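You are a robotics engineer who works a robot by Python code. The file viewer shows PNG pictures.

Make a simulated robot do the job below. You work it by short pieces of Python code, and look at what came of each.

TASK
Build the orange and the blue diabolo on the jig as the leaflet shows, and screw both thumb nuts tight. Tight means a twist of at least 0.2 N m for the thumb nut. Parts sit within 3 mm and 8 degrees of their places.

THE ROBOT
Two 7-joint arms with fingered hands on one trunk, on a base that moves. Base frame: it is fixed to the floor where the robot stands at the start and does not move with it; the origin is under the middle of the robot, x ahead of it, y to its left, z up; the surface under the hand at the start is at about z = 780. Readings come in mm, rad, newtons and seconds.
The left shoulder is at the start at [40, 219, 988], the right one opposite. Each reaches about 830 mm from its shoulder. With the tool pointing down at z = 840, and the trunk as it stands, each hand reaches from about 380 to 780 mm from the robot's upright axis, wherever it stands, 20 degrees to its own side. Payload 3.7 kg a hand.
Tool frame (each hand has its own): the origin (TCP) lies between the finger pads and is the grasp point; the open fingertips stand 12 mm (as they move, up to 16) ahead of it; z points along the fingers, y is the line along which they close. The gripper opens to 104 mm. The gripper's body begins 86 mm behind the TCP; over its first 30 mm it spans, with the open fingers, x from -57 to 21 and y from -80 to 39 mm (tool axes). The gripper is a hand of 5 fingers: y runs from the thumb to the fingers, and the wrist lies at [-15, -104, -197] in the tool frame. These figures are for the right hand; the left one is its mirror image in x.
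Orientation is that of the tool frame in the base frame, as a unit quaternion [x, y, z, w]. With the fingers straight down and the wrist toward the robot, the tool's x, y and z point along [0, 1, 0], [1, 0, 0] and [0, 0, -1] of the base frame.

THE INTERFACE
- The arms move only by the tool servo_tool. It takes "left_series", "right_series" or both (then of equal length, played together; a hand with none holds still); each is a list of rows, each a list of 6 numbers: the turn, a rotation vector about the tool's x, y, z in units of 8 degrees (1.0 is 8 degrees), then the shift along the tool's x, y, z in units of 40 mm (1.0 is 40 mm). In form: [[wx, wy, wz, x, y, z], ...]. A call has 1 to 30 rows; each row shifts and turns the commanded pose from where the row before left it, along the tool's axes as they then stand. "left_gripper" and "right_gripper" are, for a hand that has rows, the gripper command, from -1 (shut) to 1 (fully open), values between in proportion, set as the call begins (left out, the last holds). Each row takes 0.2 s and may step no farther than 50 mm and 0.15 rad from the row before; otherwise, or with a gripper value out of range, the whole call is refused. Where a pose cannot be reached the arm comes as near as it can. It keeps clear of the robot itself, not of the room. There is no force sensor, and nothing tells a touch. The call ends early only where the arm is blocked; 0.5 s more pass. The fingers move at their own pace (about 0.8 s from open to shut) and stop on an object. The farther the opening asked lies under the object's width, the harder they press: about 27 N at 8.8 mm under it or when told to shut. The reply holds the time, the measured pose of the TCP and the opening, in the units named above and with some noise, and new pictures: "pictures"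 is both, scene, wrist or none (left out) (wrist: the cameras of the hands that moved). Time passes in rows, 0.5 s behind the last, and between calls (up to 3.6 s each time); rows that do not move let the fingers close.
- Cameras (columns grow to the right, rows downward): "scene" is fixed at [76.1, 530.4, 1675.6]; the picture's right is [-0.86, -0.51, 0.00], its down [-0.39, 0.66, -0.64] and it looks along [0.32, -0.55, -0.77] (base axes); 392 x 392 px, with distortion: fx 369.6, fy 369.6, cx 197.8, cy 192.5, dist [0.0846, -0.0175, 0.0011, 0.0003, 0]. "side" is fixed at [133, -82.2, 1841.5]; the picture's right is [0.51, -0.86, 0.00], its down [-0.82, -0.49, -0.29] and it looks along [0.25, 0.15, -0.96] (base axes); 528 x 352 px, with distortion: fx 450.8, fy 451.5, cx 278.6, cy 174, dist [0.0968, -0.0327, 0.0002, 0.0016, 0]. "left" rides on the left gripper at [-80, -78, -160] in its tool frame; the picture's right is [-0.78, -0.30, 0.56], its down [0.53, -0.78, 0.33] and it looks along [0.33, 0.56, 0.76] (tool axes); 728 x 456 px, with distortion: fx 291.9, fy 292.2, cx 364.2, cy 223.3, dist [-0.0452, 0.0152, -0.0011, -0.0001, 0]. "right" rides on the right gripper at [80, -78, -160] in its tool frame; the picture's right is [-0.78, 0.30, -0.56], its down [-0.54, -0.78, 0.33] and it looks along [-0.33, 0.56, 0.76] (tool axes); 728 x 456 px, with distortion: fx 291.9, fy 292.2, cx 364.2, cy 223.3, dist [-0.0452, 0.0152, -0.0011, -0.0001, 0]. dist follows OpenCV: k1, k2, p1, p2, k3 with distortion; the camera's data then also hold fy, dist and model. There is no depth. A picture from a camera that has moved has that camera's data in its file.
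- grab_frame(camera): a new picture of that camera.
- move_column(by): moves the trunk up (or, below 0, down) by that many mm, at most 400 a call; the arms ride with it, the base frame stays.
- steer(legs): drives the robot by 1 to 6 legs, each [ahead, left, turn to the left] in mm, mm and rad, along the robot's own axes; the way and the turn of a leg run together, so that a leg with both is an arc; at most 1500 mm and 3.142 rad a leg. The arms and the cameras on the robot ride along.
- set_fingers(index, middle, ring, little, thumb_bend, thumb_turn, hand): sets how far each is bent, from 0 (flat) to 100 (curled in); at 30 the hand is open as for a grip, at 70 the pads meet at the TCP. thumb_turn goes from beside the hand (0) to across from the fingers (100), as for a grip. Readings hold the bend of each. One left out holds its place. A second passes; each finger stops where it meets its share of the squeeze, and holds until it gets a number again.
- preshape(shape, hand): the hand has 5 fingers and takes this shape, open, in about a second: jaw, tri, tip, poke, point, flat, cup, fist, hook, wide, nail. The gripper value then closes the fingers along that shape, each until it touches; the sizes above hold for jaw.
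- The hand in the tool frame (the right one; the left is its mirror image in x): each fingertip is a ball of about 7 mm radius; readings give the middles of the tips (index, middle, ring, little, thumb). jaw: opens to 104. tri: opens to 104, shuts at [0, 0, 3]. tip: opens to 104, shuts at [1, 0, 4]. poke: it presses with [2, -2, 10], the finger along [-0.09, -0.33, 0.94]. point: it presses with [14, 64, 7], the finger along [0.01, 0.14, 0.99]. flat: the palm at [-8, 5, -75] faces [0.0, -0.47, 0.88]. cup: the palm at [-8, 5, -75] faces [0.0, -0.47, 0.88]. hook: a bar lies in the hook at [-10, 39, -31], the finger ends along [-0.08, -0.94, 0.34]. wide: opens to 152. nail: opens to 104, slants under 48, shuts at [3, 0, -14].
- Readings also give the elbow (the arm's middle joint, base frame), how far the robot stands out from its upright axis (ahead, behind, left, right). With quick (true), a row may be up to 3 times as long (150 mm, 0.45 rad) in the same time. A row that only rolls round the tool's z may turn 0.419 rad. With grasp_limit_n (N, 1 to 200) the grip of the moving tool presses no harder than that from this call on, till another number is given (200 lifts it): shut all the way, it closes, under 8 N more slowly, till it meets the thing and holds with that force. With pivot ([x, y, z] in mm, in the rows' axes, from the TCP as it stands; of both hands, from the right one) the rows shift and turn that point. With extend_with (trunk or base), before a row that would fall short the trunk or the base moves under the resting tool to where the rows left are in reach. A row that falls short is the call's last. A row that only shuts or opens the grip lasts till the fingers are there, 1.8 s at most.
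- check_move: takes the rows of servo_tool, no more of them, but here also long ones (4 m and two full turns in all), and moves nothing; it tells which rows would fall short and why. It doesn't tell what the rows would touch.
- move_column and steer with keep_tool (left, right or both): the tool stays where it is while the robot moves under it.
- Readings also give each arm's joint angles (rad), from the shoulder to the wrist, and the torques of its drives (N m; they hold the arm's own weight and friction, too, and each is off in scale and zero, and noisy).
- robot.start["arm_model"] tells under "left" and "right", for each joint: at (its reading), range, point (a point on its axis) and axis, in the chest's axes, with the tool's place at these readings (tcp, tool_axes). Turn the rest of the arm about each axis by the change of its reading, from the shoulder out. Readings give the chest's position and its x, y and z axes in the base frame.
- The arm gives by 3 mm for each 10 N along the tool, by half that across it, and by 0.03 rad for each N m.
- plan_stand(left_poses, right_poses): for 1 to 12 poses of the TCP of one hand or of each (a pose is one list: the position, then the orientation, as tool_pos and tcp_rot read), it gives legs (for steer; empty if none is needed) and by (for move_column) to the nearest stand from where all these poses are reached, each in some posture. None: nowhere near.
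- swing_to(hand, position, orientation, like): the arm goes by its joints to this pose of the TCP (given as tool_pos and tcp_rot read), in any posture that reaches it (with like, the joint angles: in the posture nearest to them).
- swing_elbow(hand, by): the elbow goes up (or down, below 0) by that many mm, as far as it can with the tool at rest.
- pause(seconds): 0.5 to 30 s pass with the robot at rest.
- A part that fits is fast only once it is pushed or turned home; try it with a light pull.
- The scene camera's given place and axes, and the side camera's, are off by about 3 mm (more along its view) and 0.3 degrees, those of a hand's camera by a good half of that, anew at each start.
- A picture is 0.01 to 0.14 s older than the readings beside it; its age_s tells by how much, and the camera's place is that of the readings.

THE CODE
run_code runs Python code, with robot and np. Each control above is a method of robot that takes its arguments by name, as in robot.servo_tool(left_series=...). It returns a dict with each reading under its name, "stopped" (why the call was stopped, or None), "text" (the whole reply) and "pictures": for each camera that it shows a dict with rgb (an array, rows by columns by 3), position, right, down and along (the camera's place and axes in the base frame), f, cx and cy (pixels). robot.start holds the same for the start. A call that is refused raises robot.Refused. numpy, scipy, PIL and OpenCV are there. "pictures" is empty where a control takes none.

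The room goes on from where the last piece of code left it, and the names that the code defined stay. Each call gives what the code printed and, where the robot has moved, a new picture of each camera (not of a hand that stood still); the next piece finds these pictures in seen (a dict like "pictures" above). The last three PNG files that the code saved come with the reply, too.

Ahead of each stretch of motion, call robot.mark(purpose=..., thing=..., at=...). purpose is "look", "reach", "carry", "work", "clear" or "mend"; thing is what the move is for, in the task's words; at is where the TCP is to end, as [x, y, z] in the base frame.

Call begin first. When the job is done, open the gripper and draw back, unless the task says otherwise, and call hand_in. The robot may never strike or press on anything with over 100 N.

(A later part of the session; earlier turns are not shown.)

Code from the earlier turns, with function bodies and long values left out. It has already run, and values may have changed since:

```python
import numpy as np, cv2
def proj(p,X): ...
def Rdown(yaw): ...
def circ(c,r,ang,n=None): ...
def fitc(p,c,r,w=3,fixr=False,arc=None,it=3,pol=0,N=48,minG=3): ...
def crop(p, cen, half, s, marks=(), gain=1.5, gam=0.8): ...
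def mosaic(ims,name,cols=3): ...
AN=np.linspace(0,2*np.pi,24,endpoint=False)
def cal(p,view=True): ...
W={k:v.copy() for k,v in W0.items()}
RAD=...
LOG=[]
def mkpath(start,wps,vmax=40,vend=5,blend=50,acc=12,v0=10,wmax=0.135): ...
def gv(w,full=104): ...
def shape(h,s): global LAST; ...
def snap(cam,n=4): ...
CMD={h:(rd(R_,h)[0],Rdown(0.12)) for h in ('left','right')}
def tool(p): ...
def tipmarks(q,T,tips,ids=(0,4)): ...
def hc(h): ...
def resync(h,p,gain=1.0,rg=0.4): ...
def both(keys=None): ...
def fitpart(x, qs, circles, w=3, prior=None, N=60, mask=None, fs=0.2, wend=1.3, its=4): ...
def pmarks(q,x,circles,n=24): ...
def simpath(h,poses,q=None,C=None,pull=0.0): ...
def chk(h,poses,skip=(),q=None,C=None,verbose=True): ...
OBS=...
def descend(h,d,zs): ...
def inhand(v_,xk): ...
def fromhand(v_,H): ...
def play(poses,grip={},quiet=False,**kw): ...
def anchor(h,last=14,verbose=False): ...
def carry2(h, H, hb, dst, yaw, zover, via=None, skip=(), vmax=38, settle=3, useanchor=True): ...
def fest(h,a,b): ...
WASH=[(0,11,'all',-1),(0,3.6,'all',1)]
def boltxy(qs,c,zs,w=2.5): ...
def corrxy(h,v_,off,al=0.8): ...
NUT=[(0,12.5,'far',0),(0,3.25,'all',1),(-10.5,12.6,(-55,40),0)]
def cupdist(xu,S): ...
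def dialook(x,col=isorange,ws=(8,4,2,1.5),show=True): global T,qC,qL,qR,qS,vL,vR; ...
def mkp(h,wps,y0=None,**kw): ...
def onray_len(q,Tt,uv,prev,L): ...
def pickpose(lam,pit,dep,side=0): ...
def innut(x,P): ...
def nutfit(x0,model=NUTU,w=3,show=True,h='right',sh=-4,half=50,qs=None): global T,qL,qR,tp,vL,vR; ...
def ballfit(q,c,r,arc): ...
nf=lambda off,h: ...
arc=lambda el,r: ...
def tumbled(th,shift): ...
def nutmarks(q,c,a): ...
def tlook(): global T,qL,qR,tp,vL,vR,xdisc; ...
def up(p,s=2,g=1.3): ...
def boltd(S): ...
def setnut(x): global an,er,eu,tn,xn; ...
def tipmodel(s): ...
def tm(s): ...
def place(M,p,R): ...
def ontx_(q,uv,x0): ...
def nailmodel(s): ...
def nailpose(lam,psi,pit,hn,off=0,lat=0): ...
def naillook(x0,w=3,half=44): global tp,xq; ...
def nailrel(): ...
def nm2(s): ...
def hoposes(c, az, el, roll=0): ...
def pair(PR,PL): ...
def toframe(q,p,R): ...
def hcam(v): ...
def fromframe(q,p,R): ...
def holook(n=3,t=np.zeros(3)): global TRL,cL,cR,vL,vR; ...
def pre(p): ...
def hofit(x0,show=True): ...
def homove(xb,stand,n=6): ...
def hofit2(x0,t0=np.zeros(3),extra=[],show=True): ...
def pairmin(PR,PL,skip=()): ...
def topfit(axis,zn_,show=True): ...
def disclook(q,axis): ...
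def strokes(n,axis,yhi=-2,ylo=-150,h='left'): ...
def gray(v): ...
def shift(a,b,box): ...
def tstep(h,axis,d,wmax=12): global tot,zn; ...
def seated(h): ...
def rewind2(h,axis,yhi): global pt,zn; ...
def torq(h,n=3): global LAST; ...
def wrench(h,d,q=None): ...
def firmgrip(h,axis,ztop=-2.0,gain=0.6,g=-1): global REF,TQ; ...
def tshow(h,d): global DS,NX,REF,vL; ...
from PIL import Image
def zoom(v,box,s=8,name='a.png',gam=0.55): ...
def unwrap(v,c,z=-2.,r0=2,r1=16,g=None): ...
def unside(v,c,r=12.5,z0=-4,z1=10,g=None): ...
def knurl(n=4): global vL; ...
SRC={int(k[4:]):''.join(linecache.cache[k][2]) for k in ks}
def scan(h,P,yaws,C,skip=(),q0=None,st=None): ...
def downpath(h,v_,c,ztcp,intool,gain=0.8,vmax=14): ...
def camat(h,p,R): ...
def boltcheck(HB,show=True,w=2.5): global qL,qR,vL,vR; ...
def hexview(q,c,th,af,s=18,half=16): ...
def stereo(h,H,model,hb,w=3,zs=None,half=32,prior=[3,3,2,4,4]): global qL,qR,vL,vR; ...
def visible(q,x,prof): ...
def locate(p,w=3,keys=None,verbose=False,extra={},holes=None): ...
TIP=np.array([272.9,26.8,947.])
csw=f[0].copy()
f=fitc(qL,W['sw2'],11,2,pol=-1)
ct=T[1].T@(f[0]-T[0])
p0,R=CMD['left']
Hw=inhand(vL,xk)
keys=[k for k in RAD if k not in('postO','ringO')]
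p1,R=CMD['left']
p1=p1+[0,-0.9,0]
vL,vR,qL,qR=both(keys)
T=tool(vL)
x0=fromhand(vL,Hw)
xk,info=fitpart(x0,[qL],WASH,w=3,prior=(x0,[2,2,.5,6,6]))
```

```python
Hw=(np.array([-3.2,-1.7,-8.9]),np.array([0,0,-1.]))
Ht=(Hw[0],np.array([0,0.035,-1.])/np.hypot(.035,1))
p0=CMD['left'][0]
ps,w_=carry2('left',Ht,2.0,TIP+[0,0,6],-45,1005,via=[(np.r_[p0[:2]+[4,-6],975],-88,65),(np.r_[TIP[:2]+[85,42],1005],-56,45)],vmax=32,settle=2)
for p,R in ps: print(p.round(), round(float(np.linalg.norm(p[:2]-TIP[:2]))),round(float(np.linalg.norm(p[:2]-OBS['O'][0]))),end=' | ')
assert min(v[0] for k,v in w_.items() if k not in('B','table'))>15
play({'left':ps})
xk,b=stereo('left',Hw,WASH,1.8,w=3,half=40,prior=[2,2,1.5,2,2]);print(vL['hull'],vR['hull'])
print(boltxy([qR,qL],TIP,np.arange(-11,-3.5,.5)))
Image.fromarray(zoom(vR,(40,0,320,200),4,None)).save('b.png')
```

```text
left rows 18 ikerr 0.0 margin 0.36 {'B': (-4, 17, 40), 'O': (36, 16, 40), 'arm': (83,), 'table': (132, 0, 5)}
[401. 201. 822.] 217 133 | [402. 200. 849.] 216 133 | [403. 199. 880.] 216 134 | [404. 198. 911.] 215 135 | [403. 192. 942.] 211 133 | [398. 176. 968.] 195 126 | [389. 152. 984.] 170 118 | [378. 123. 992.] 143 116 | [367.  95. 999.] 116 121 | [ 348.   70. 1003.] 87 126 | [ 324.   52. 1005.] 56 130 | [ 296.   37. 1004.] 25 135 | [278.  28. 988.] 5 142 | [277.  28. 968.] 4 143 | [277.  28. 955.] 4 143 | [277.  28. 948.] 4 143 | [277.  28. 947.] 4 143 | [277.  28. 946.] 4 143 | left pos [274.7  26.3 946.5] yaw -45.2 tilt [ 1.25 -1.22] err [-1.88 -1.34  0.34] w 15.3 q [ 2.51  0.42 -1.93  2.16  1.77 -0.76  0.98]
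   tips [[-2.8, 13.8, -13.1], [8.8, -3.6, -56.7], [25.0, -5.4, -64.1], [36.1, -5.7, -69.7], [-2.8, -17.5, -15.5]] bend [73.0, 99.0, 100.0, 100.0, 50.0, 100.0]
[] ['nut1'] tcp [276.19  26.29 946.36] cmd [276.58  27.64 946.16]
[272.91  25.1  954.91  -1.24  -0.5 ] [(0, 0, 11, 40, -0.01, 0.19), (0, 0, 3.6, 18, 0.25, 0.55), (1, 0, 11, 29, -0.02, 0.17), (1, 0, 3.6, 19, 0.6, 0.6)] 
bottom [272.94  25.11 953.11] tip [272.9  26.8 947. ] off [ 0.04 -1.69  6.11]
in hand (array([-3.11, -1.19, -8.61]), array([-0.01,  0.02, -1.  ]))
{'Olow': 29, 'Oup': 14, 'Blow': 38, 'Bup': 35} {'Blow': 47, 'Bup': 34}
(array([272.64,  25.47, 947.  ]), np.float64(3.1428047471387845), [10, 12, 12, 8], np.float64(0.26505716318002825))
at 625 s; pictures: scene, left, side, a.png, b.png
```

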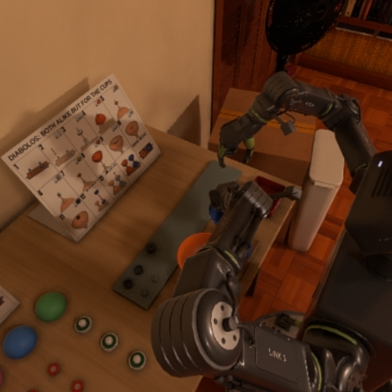

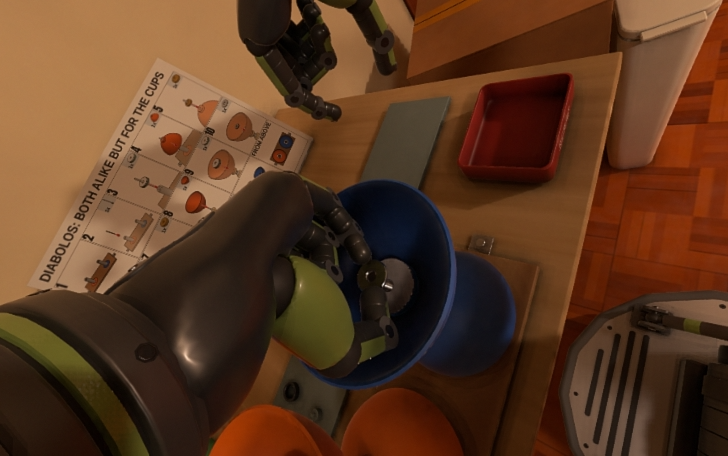

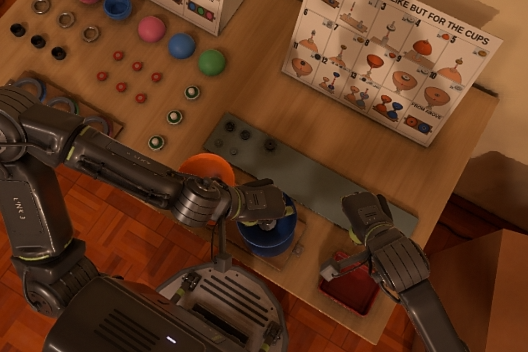

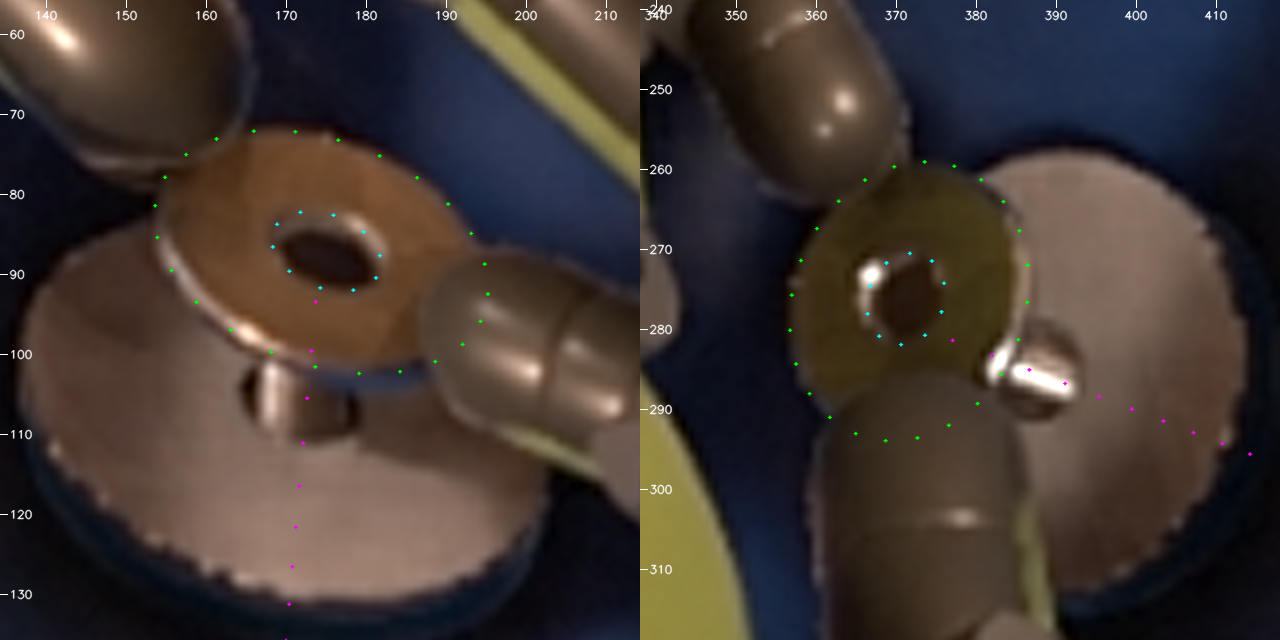

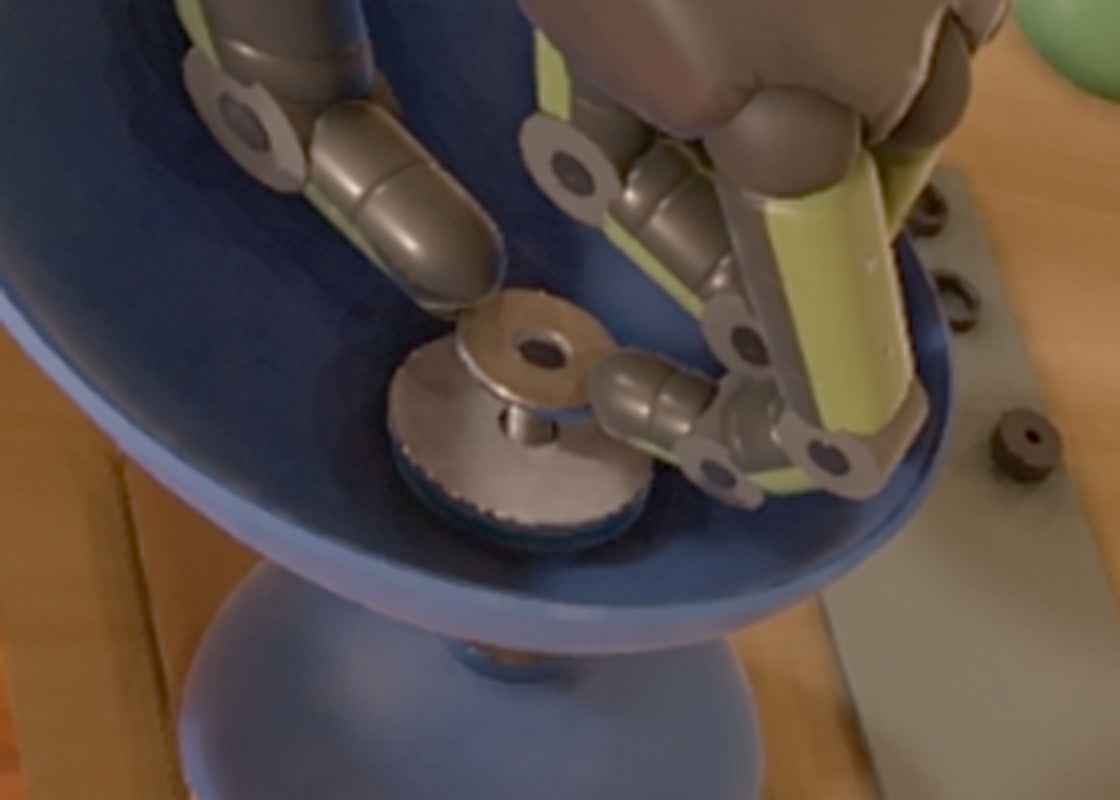

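```python
def discfit(z=933.6):
    x0=np.r_[TIP[:2],z,0,0];xd_,i2=fitpart(x0,[qR,qL],[(0,18.9,(-75,75),-1)],w=2.5,prior=(x0,[2,2,.5,.5,.5]));print('disc',xd_,i2);return xd_
discfit()
Hw=inhand(vL,xk);d=corrxy('left',vL,b-[272.75,26.7,947],0.7);print(d)
descend('left',d,[1.5,3,3.8])
xk,b=stereo('left',Hw,WASH,1.8,w=2.5,half=32,prior=[2,2,1.5,2,2]);xd_=discfit()
```

```text
disc [271.96  26.71 934.83   0.02  -1.42] [(0, 0, 18.9, 31, 0.05, 0.19), (1, 0, 18.9, 30, 0.09, 0.17)]
[-0.47  0.64]
left pos [276.9  28.  943.2] yaw -45.2 tilt [ 1.25 -1.22] err [ 0.79 -0.29  0.84] w 16.5 q [ 2.51  0.42 -1.94  2.17  1.76 -0.75  0.99]
   tips [[-2.4, 14.0, -13.8], [9.8, -3.2, -54.7], [25.3, -6.4, -61.9], [36.6, -6.0, -66.9], [-1.8, -17.9, -14.8]] bend [73.0, 98.0, 99.0, 100.0, 50.0, 100.0]
[] ['nut1'] tcp [276.    27.91 942.43] cmd [276.11  28.29 942.36]
[272.36  27.67 951.43  -1.96  -0.52] [(0, 0, 11, 35, 0.01, 0.12), (0, 0, 3.6, 19, 0.42, 0.55), (1, 0, 11, 33, 0.0, 0.11), (1, 0, 3.6, 18, 0.7, 0.7)] 
bottom [272.42  27.68 949.63] tip [272.9  26.8 947. ] off [-0.48  0.88  2.63]
in hand (array([-2.69, -2.11, -9.09]), array([-0.02,  0.01, -1.  ]))
disc [272.4   26.35 935.09  -0.06   0.01] [(0, 0, 18.9, 30, -0.08, 0.3), (1, 0, 18.9, 29, 0.03, 0.38)]
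at 626 s; pictures: scene, left, side, a.png
```

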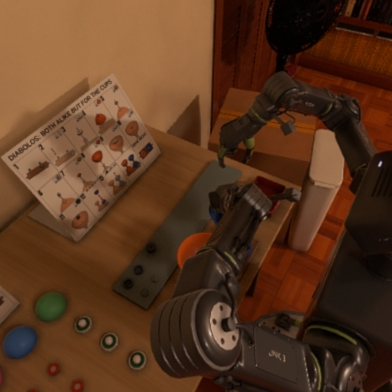

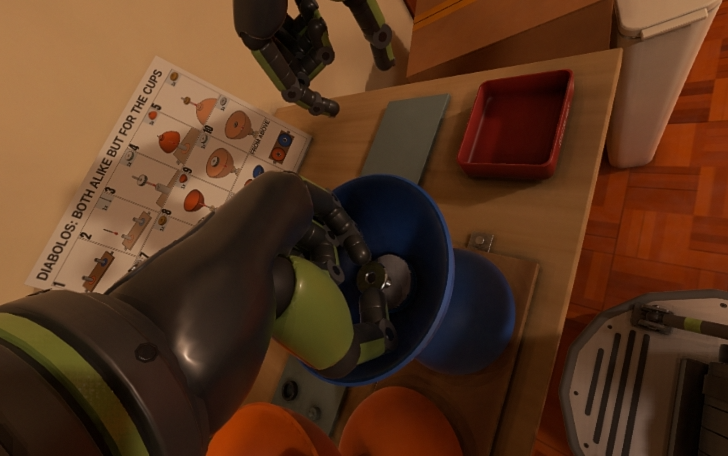

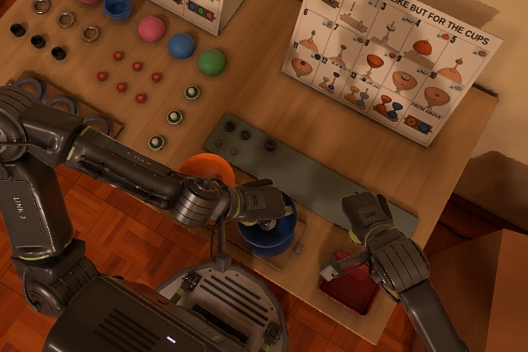

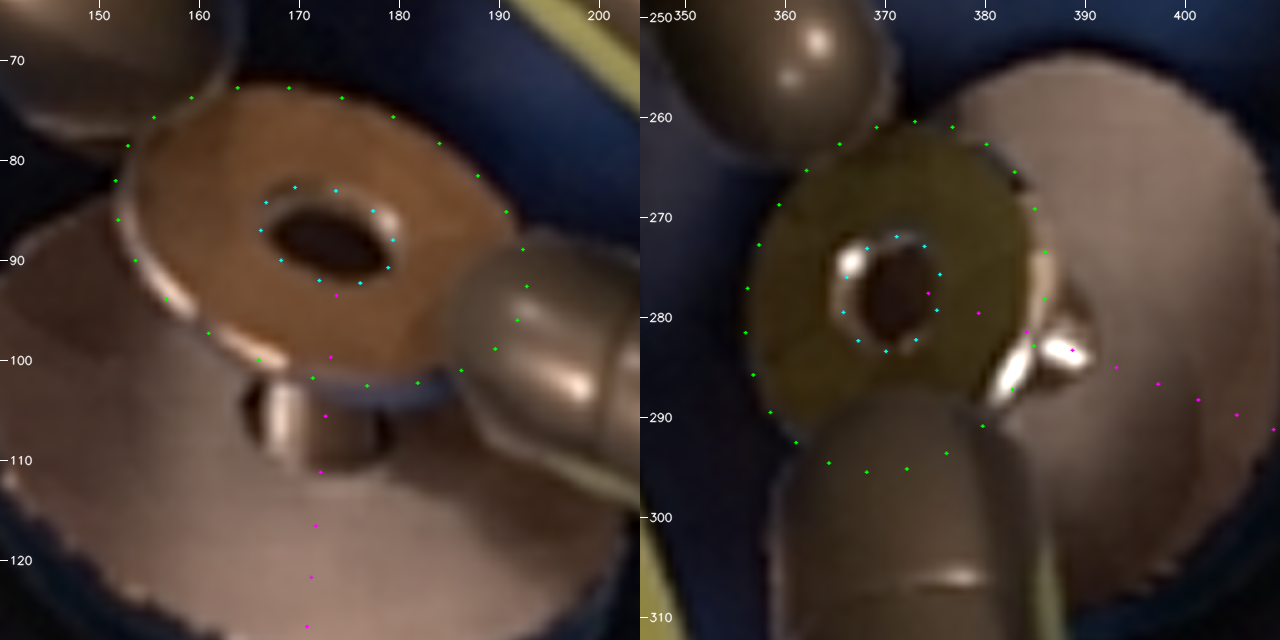

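```python
Hw=inhand(vL,xk)
descend('left',[0.2,-1.2],[0.3,1.6,3.5,5.2,6.4]);fest('left',LOG[-2],LOG[-1])
xk,b=stereo('left',Hw,WASH[:1],1.8,w=2.5,half=32,prior=[2,2,1.5,2,2]);xd_=discfit()
Image.fromarray(zoom(vR,(40,0,320,200),4,None)).save('b.png')
```

```text
left pos [277.4  26.7 937.1] yaw -45.2 tilt [ 1.25 -1.22] err [ 1.09 -0.39  1.14] w 16.5 q [ 2.5   0.41 -1.95  2.18  1.73 -0.74  1.02]
   tips [[-2.4, 14.0, -13.8], [8.4, -2.8, -53.7], [25.3, -5.4, -61.2], [36.6, -6.0, -66.9], [-1.8, -17.9, -14.8]] bend [73.0, 97.0, 99.0, 100.0, 50.0, 100.0]
dtq [ 0.18 -0.41 -0.12  0.62 -0.15  0.14  0.07] F on tool [ 1.05 -0.17  0.34] Jz [ 0.3   0.2   0.26 -0.28 -0.05  0.07  0.01] res [ 0.33 -0.21 -0.16  0.15 -0.32  0.13  0.06]
[] ['nut1'] tcp [276.44  26.57 936.78] cmd [276.31  27.09 935.96]
[272.81  26.29 945.52  -2.43  -1.86] [(0, 0, 11, 35, -0.09, 0.13), (1, 0, 11, 30, -0.02, 0.14)] 
bottom [272.89  26.35 943.72] tip [272.9  26.8 947. ] off [-0.01 -0.45 -3.28]
in hand (array([-2.71, -2.07, -8.83]), array([-0.05,  0.03, -1.  ]))
disc [272.08  26.78 934.45   0.08  -0.15] [(0, 0, 18.9, 29, -0.09, 0.31), (1, 0, 18.9, 26, 0.09, 0.25)]
at 627 s; pictures: scene, left, side, a.png, b.png
```

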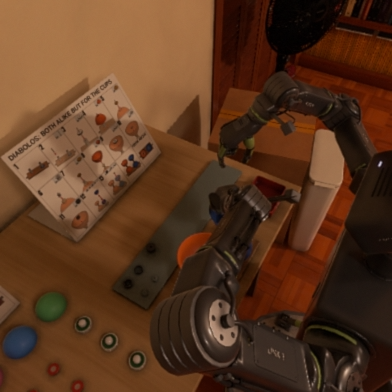

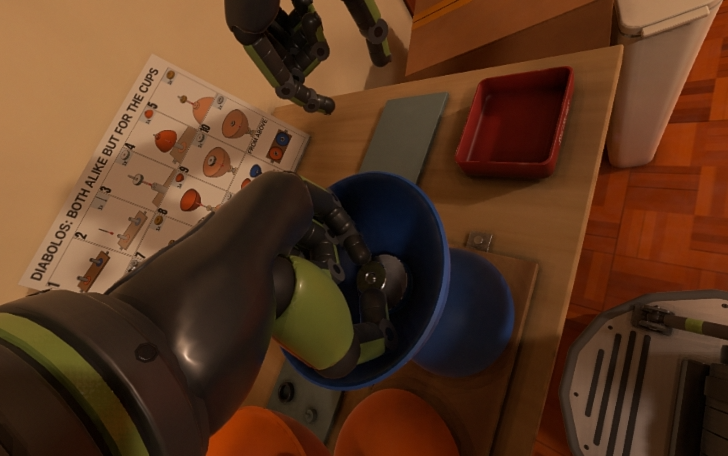

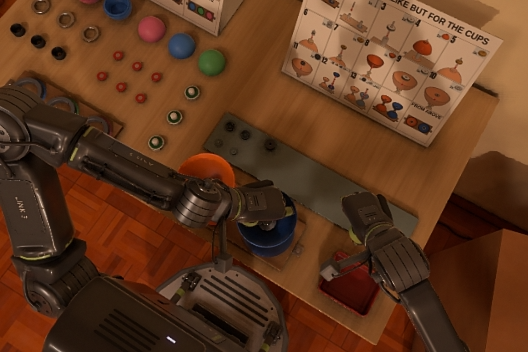

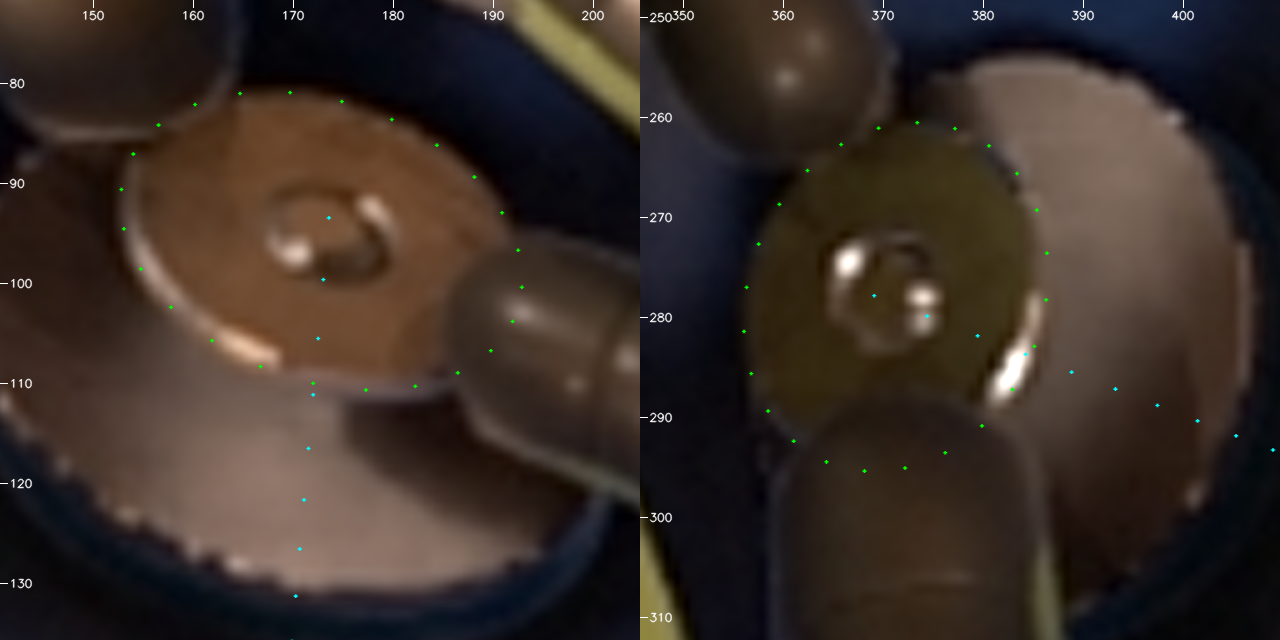

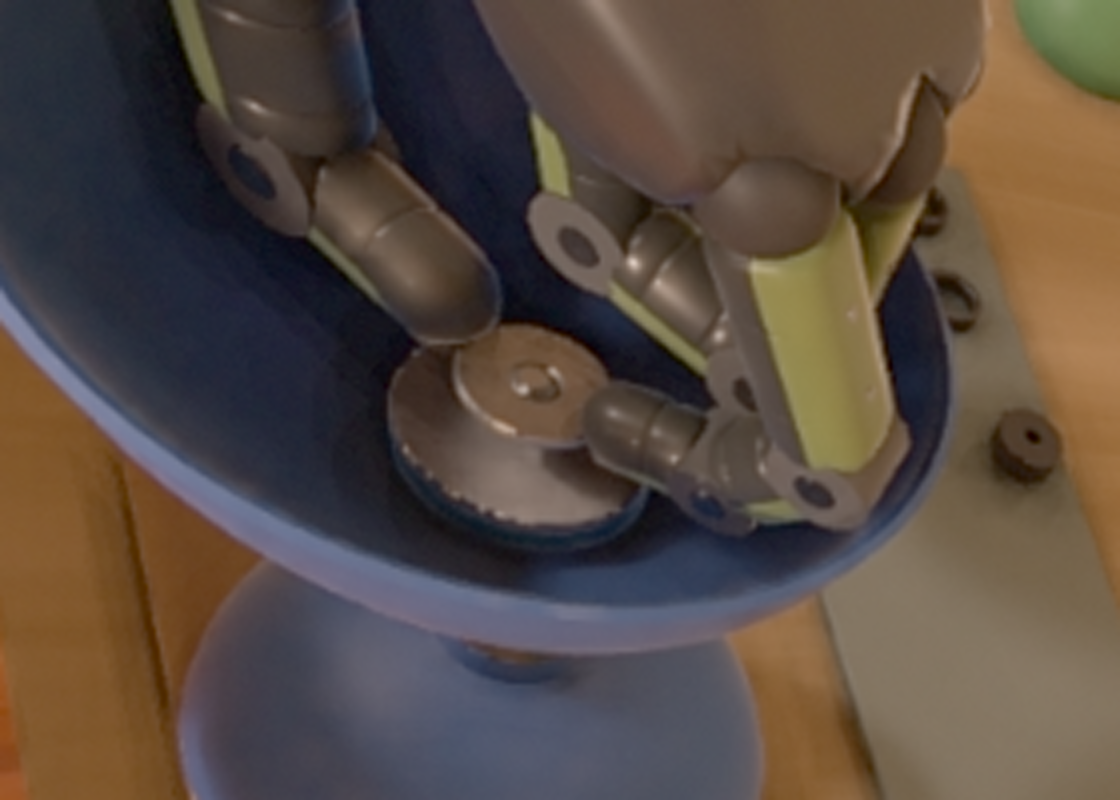

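```python
robot.mark(purpose='clear',thing='steel washer on the blue bolt',at=[276,27,1005])
p0,R=CMD['left']
play({'left':[(p0,R),(p0,R),(p0+[0,0,1.5],R)]},{'left':gv(27)});fest('left',LOG[-2],LOG[-1])
vL,vR,qL,qR=both(keys)
xw0=np.r_[TIP[:2],936,0,0];xw_,iw=fitpart(xw0,[qR,qL],[(0,11,(-80,80),0)],w=2.5,prior=(xw0,[2,2,1,.5,.5]));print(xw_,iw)
Image.fromarray(zoom(vR,(40,0,320,200),4,None)).save('b.png')
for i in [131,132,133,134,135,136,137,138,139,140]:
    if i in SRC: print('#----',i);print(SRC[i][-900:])
```

```text
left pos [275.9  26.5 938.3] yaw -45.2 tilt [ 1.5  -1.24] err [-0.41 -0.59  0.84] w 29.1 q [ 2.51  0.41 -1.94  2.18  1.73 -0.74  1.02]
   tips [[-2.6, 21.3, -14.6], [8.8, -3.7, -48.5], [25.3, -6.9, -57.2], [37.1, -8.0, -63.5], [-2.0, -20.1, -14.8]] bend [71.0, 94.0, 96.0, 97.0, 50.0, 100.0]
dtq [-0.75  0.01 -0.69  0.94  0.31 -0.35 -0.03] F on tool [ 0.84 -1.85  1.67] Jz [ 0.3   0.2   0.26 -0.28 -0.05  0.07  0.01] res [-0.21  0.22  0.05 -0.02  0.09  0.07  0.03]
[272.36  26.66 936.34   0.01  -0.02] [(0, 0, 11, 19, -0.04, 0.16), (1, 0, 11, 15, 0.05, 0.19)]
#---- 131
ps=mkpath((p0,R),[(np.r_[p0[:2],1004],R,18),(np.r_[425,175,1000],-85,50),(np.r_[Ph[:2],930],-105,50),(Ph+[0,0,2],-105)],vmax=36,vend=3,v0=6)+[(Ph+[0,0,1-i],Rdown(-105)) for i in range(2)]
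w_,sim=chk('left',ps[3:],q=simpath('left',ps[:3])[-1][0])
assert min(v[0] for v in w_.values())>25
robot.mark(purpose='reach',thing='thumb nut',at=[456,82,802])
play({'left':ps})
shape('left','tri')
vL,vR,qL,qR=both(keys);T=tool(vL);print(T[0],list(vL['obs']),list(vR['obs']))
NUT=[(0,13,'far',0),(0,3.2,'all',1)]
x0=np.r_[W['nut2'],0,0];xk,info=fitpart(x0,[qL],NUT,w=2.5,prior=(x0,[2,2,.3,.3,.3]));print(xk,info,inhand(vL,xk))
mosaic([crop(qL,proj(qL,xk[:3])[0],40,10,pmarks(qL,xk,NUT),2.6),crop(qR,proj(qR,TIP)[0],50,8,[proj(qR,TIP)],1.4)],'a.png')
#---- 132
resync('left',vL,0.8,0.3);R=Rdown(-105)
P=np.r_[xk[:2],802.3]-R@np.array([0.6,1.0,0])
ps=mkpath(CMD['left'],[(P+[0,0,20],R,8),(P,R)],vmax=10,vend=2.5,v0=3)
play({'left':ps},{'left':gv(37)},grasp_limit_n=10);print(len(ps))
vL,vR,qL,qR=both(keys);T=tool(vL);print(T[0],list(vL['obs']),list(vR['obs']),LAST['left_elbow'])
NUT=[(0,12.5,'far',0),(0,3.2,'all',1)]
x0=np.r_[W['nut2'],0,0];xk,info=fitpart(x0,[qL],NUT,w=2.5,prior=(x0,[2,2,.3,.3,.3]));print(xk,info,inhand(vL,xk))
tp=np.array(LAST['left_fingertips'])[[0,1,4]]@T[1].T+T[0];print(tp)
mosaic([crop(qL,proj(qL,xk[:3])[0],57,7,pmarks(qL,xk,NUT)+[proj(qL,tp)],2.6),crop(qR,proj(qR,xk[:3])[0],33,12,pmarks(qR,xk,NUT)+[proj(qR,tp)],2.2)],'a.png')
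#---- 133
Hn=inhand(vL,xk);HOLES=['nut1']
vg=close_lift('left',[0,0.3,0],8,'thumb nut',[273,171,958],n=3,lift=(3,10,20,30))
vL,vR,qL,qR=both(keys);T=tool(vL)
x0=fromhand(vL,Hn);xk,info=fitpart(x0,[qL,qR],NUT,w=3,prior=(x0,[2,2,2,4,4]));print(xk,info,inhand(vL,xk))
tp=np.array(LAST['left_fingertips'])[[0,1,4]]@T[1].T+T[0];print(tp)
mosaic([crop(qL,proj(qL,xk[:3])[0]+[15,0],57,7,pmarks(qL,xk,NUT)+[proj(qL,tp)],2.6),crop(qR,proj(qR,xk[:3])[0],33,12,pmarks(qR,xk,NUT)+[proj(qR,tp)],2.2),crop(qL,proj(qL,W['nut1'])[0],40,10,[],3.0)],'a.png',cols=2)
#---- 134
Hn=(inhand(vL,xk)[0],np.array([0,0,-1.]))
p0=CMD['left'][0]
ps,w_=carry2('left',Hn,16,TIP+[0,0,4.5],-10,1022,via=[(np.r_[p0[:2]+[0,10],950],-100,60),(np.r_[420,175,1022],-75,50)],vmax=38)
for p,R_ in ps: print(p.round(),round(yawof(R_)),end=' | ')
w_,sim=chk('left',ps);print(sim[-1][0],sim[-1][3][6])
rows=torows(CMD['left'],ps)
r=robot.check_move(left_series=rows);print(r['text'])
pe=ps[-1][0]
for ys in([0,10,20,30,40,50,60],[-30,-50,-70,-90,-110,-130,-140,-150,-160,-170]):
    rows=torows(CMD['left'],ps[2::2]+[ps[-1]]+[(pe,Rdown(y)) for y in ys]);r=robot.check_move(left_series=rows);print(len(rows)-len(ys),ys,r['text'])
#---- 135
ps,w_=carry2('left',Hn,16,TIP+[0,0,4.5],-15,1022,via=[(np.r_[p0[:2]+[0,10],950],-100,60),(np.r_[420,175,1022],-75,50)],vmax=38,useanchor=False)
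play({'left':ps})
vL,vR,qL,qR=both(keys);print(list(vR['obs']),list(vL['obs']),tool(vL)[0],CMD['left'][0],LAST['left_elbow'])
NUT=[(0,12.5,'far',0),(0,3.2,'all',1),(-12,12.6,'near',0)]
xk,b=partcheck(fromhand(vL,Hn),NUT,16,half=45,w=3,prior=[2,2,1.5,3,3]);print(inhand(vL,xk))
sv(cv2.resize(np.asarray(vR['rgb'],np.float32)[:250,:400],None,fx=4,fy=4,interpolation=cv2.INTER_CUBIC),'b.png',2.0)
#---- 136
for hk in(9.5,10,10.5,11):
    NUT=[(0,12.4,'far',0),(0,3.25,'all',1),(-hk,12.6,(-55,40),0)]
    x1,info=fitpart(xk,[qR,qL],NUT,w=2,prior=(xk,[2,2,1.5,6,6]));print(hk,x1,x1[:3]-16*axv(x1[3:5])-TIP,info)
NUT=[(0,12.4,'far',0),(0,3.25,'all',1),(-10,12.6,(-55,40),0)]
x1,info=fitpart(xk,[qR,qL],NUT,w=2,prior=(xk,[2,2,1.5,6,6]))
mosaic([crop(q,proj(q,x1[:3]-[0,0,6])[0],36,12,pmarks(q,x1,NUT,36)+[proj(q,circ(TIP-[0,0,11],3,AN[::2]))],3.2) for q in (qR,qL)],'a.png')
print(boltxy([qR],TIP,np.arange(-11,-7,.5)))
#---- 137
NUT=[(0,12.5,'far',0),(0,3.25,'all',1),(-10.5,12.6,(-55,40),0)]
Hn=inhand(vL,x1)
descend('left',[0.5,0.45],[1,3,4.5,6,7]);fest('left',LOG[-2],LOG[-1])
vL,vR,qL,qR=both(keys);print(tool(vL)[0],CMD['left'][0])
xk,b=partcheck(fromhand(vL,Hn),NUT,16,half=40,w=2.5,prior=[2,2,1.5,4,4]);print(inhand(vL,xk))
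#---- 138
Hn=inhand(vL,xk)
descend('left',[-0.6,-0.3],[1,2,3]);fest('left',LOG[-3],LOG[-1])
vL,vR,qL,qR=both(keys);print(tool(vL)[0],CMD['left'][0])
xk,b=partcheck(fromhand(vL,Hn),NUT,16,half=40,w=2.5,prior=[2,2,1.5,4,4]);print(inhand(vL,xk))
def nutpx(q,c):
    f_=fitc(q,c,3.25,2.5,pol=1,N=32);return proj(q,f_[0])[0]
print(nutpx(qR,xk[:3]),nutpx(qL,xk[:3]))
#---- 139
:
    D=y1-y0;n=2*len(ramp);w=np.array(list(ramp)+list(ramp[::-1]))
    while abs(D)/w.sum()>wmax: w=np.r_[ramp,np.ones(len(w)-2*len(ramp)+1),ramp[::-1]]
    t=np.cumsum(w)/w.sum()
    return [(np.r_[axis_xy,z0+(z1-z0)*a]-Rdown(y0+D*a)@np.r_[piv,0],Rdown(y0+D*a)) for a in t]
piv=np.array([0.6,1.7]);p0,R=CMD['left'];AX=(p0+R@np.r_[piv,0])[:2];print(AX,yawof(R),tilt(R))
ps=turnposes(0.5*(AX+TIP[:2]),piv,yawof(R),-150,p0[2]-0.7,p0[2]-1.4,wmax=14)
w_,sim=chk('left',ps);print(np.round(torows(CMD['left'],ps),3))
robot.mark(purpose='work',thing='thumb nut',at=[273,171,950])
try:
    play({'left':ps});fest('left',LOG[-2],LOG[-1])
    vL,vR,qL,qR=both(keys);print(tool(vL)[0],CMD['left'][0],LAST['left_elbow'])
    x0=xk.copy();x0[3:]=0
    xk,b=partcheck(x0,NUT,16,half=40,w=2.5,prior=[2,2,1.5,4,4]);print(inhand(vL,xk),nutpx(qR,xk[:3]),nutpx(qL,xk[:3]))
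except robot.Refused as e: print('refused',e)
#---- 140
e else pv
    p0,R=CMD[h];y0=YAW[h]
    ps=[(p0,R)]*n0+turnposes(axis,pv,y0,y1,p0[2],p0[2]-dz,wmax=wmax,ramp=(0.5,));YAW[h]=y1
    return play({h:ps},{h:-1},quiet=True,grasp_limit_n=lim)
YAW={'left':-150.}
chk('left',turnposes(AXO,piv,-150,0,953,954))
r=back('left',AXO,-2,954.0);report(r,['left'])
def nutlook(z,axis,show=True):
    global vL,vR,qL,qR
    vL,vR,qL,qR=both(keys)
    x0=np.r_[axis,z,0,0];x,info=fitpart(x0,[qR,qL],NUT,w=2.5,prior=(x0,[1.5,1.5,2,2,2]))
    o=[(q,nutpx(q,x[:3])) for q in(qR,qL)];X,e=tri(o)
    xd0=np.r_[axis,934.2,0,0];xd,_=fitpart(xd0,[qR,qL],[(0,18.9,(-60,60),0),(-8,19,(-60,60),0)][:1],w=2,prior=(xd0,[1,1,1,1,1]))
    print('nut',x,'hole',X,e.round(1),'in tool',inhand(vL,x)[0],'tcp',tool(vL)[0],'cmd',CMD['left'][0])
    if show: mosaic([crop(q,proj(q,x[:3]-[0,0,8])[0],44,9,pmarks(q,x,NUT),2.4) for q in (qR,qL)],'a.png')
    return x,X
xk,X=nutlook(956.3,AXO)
at 629 s; pictures: scene, left, side, b.png
```

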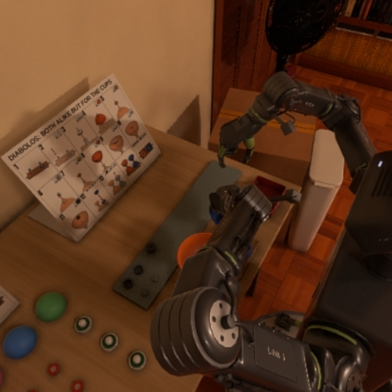

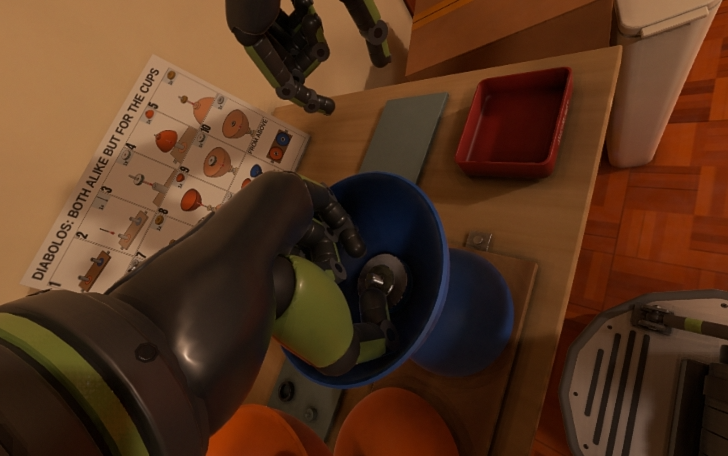

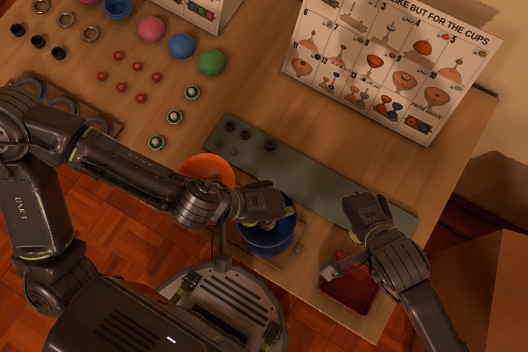

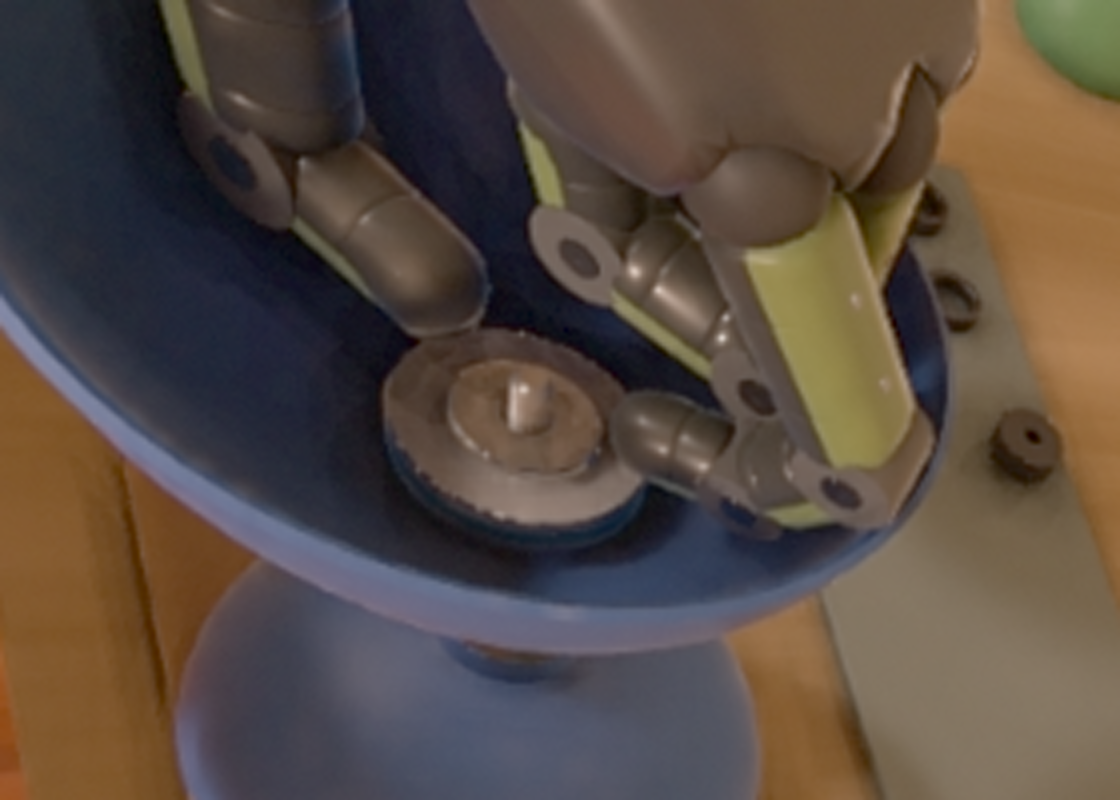

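```python
CMD['left']=anchor('left');p0,R=CMD['left']
Ph=np.r_[W['nut1'][:2],852]-Rdown(-100)@[0.5,1.2,0]
ps=mkpath((p0,R),[(np.r_[p0[:2],1002],R,18),(np.r_[400,70,1000],-72,50),(np.r_[Ph[:2],945],-100,50),(Ph,-100)],vmax=36,vend=3,v0=6)
w_,sim=chk('left',ps[3:],q=simpath('left',ps[:3])[-1][0]);print([p.round().tolist() for p,R_ in ps[:7]])
assert min(v[0] for v in w_.values())>25
robot.mark(purpose='reach',thing='thumb nut for the blue diabolo',at=[460,135,802])
play({'left':ps})
shape('left','tri')
vL,vR,qL,qR=both(keys);T=tool(vL);print(T[0],list(vL['obs']),vL['hull'],list(vR['obs']),vR['hull'])
x0=np.r_[W['nut1'],0,0];xk,info=fitpart(x0,[qL],NUT[:2],w=2.5,prior=(x0,[2,2,.3,.3,.3]));print(xk,info,inhand(vL,xk))
xw0=np.r_[TIP[:2],936,0,0];xw_,iw=fitpart(xw0,[qR,cal(snap('side',4))],[(0,11,(-80,80),0)],w=2.5,prior=(xw0,[2,2,.3,.5,.5]));print(xw_,iw)
mosaic([crop(qL,proj(qL,xk[:3])[0],40,10,pmarks(qL,xk,NUT),2.6),crop(qR,proj(qR,TIP)[0],40,10,[proj(qR,TIP)]+pmarks(qR,xw_,[(0,11)]),1.6)],'a.png')
```

```text
left rows 12 ikerr 0.0 margin 0.58 {'B': (52, 0, 40), 'O': (57, 11, 44), 'arm': (80,), 'table': (126, 11, 4)}
[[276.0, 27.0, 949.0], [276.0, 27.0, 970.0], [283.0, 29.0, 999.0], [315.0, 40.0, 1001.0], [347.0, 51.0, 1001.0], [378.0, 64.0, 999.0], [403.0, 78.0, 992.0]]
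left pos [457.4 138.8 851.1] yaw -100.0 tilt [ 0.11 -0.01] err [-2.07  2.47 -0.9 ] w 26.8 q [ 1.73  0.52 -1.62  1.25  2.25 -1.29 -1.07]
   tips [[-3.1, 20.2, -13.9], [9.3, -3.3, -46.4], [24.5, -6.8, -54.5], [35.9, -7.6, -61.9], [-1.5, -21.0, -15.4]] bend [71.0, 93.0, 95.0, 96.0, 50.0, 100.0]
left pos [457.6 138.6 851.6] yaw -100.0 tilt [ 0.11 -0.01] err [-1.87  2.27 -0.4 ] w 92.2 q [ 1.73  0.52 -1.62  1.25  2.25 -1.29 -1.07]
   tips [[-7.3, 55.2, 4.9], [8.7, 51.6, 3.8], [24.5, -6.8, -54.5], [35.9, -7.6, -61.9], [-0.6, -57.2, 1.7]] bend [33.0, 36.0, 95.0, 96.0, 35.0, 98.0]
[457.67 138.27 852.58] ['nut1'] {'Olow': 32, 'Blow': 38} ['nut1'] {'Blow': 48, 'Bup': 43}
[459.54 134.77 803.8    0.05  -0.04] [(0, 0, 12.5, 22, 0.05, 0.2), (0, 0, 3.25, 23, 0.0, 0.09)] (array([ 2.34,  3.07, 48.79]), array([ 0.,  0., -1.]))
[272.21  27.45 935.99  -0.04  -0.  ] [(0, 0, 11, 15, 0.06, 0.11), (1, 0, 11, 19, 0.05, 0.2)]
at 639 s; pictures: scene, left, side, a.png
```

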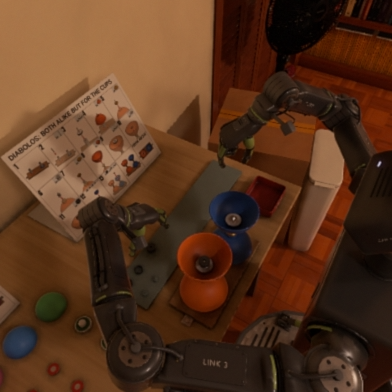

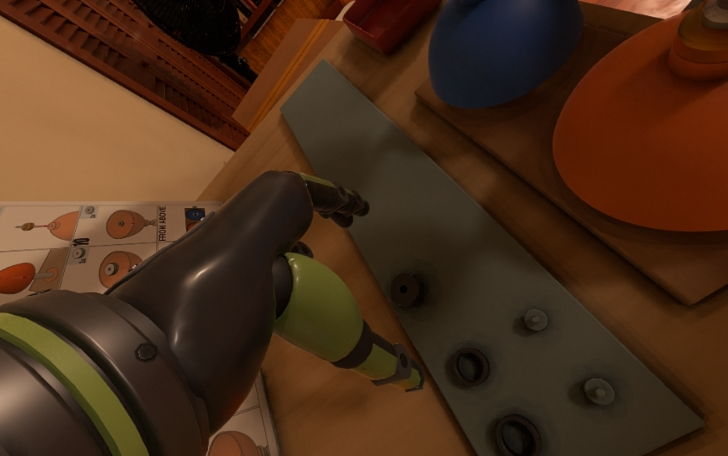

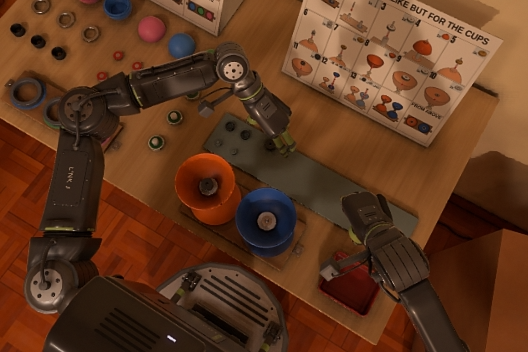

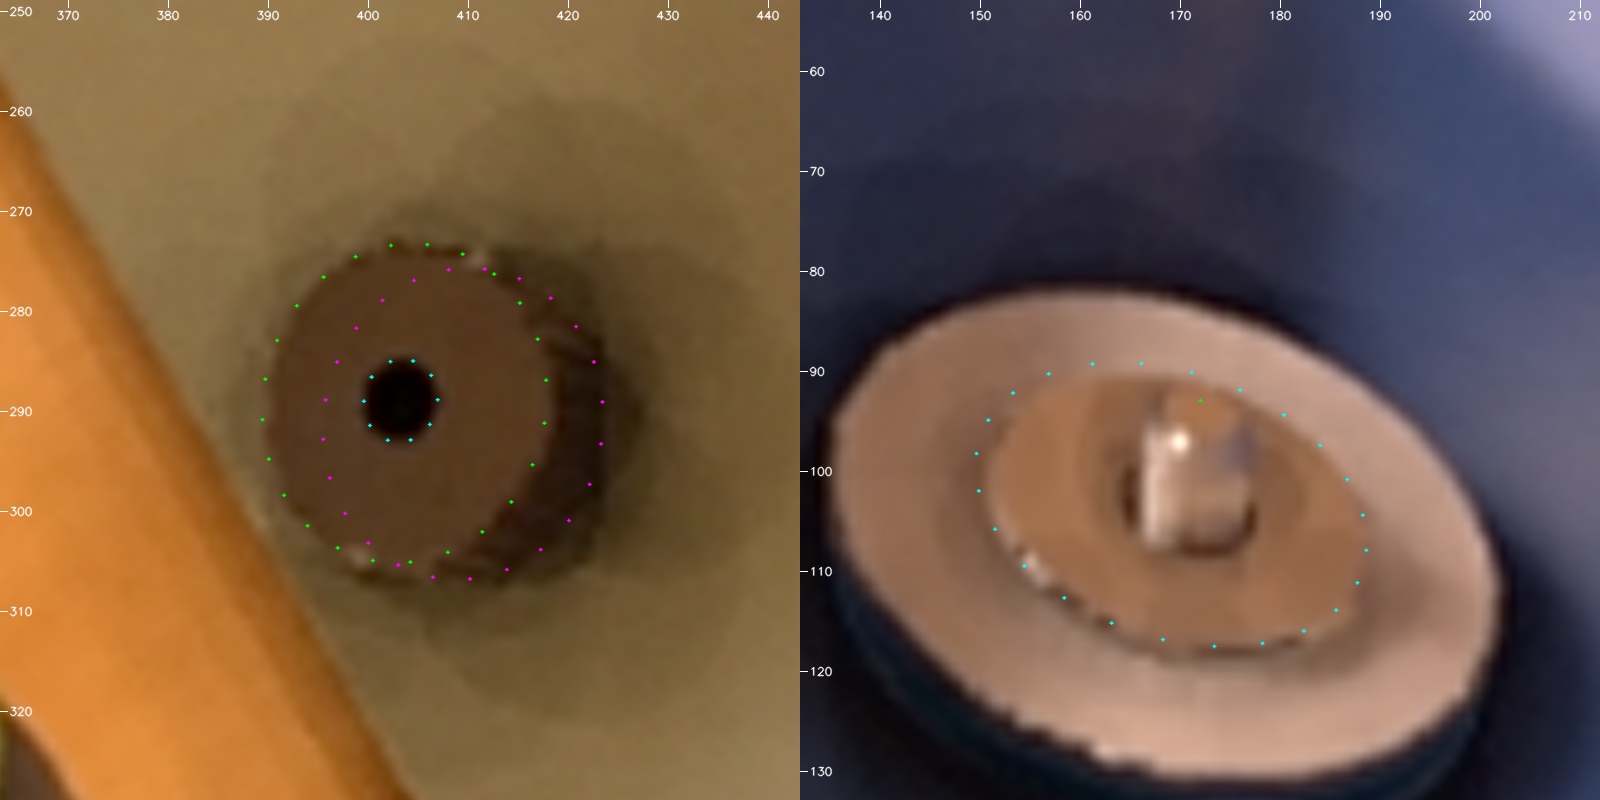

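```python
cn=xk[:3].copy()
resync('left',vL,0.3,0.3);R=Rdown(-100)
P=np.r_[cn[:2],801.6]-R@np.array([0.5,1.2,0])
ps=mkpath(CMD['left'],[(P+[0,0,20],R,8),(P,R)],vmax=11,vend=2.5,v0=3)
play({'left':ps},{'left':gv(37)},grasp_limit_n=10);print(len(ps))
vL=snap('left');locate(vL,keys=keys,verbose=True);qL=cal(vL);T=tool(vL)
x0=np.r_[W['nut1'],0,0];xk,info=fitpart(x0,[qL],NUT[:2],w=2.5,prior=(x0,[2,2,.3,.3,.3]));Hn=inhand(vL,xk);print(T[0],CMD['left'][0],xk,info,Hn)
mosaic([crop(qL,proj(qL,xk[:3])[0],57,7,pmarks(qL,xk,NUT)+tipmarks(qL,T,vL['tips'],(0,1,4)),2.6)],'a.png')
```

```text
left pos [457.9 135.3 800.9] yaw -100.0 tilt [ 0. -0.] err [-1.36 -0.74 -0.7 ] w 37.0 q [ 1.65  0.52 -1.66  1.27  2.22 -1.21 -1.11]
   tips [[-8.8, 24.5, 4.5], [8.7, 24.0, 4.7], [25.3, -7.0, -55.8], [35.9, -7.6, -61.9], [-0.5, -25.0, 3.3]] bend [57.0, 56.0, 95.0, 96.0, 56.0, 100.0]
6
locate left [-0.63 -0.04  0.02  0.07 -0.77  0.13] {'nut1': 0.04} {}
[458.84 136.02 800.36] [459.26 136.04 801.6 ] [459.75 135.07 803.73   0.02  -0.04] [(0, 0, 12.5, 21, 0.29, 0.7), (0, 0, 3.25, 23, -0.0, 0.09)] (array([ 1.07,  0.78, -3.37]), array([ 0.,  0., -1.]))
at 643 s; pictures: scene, left, side, a.png
```

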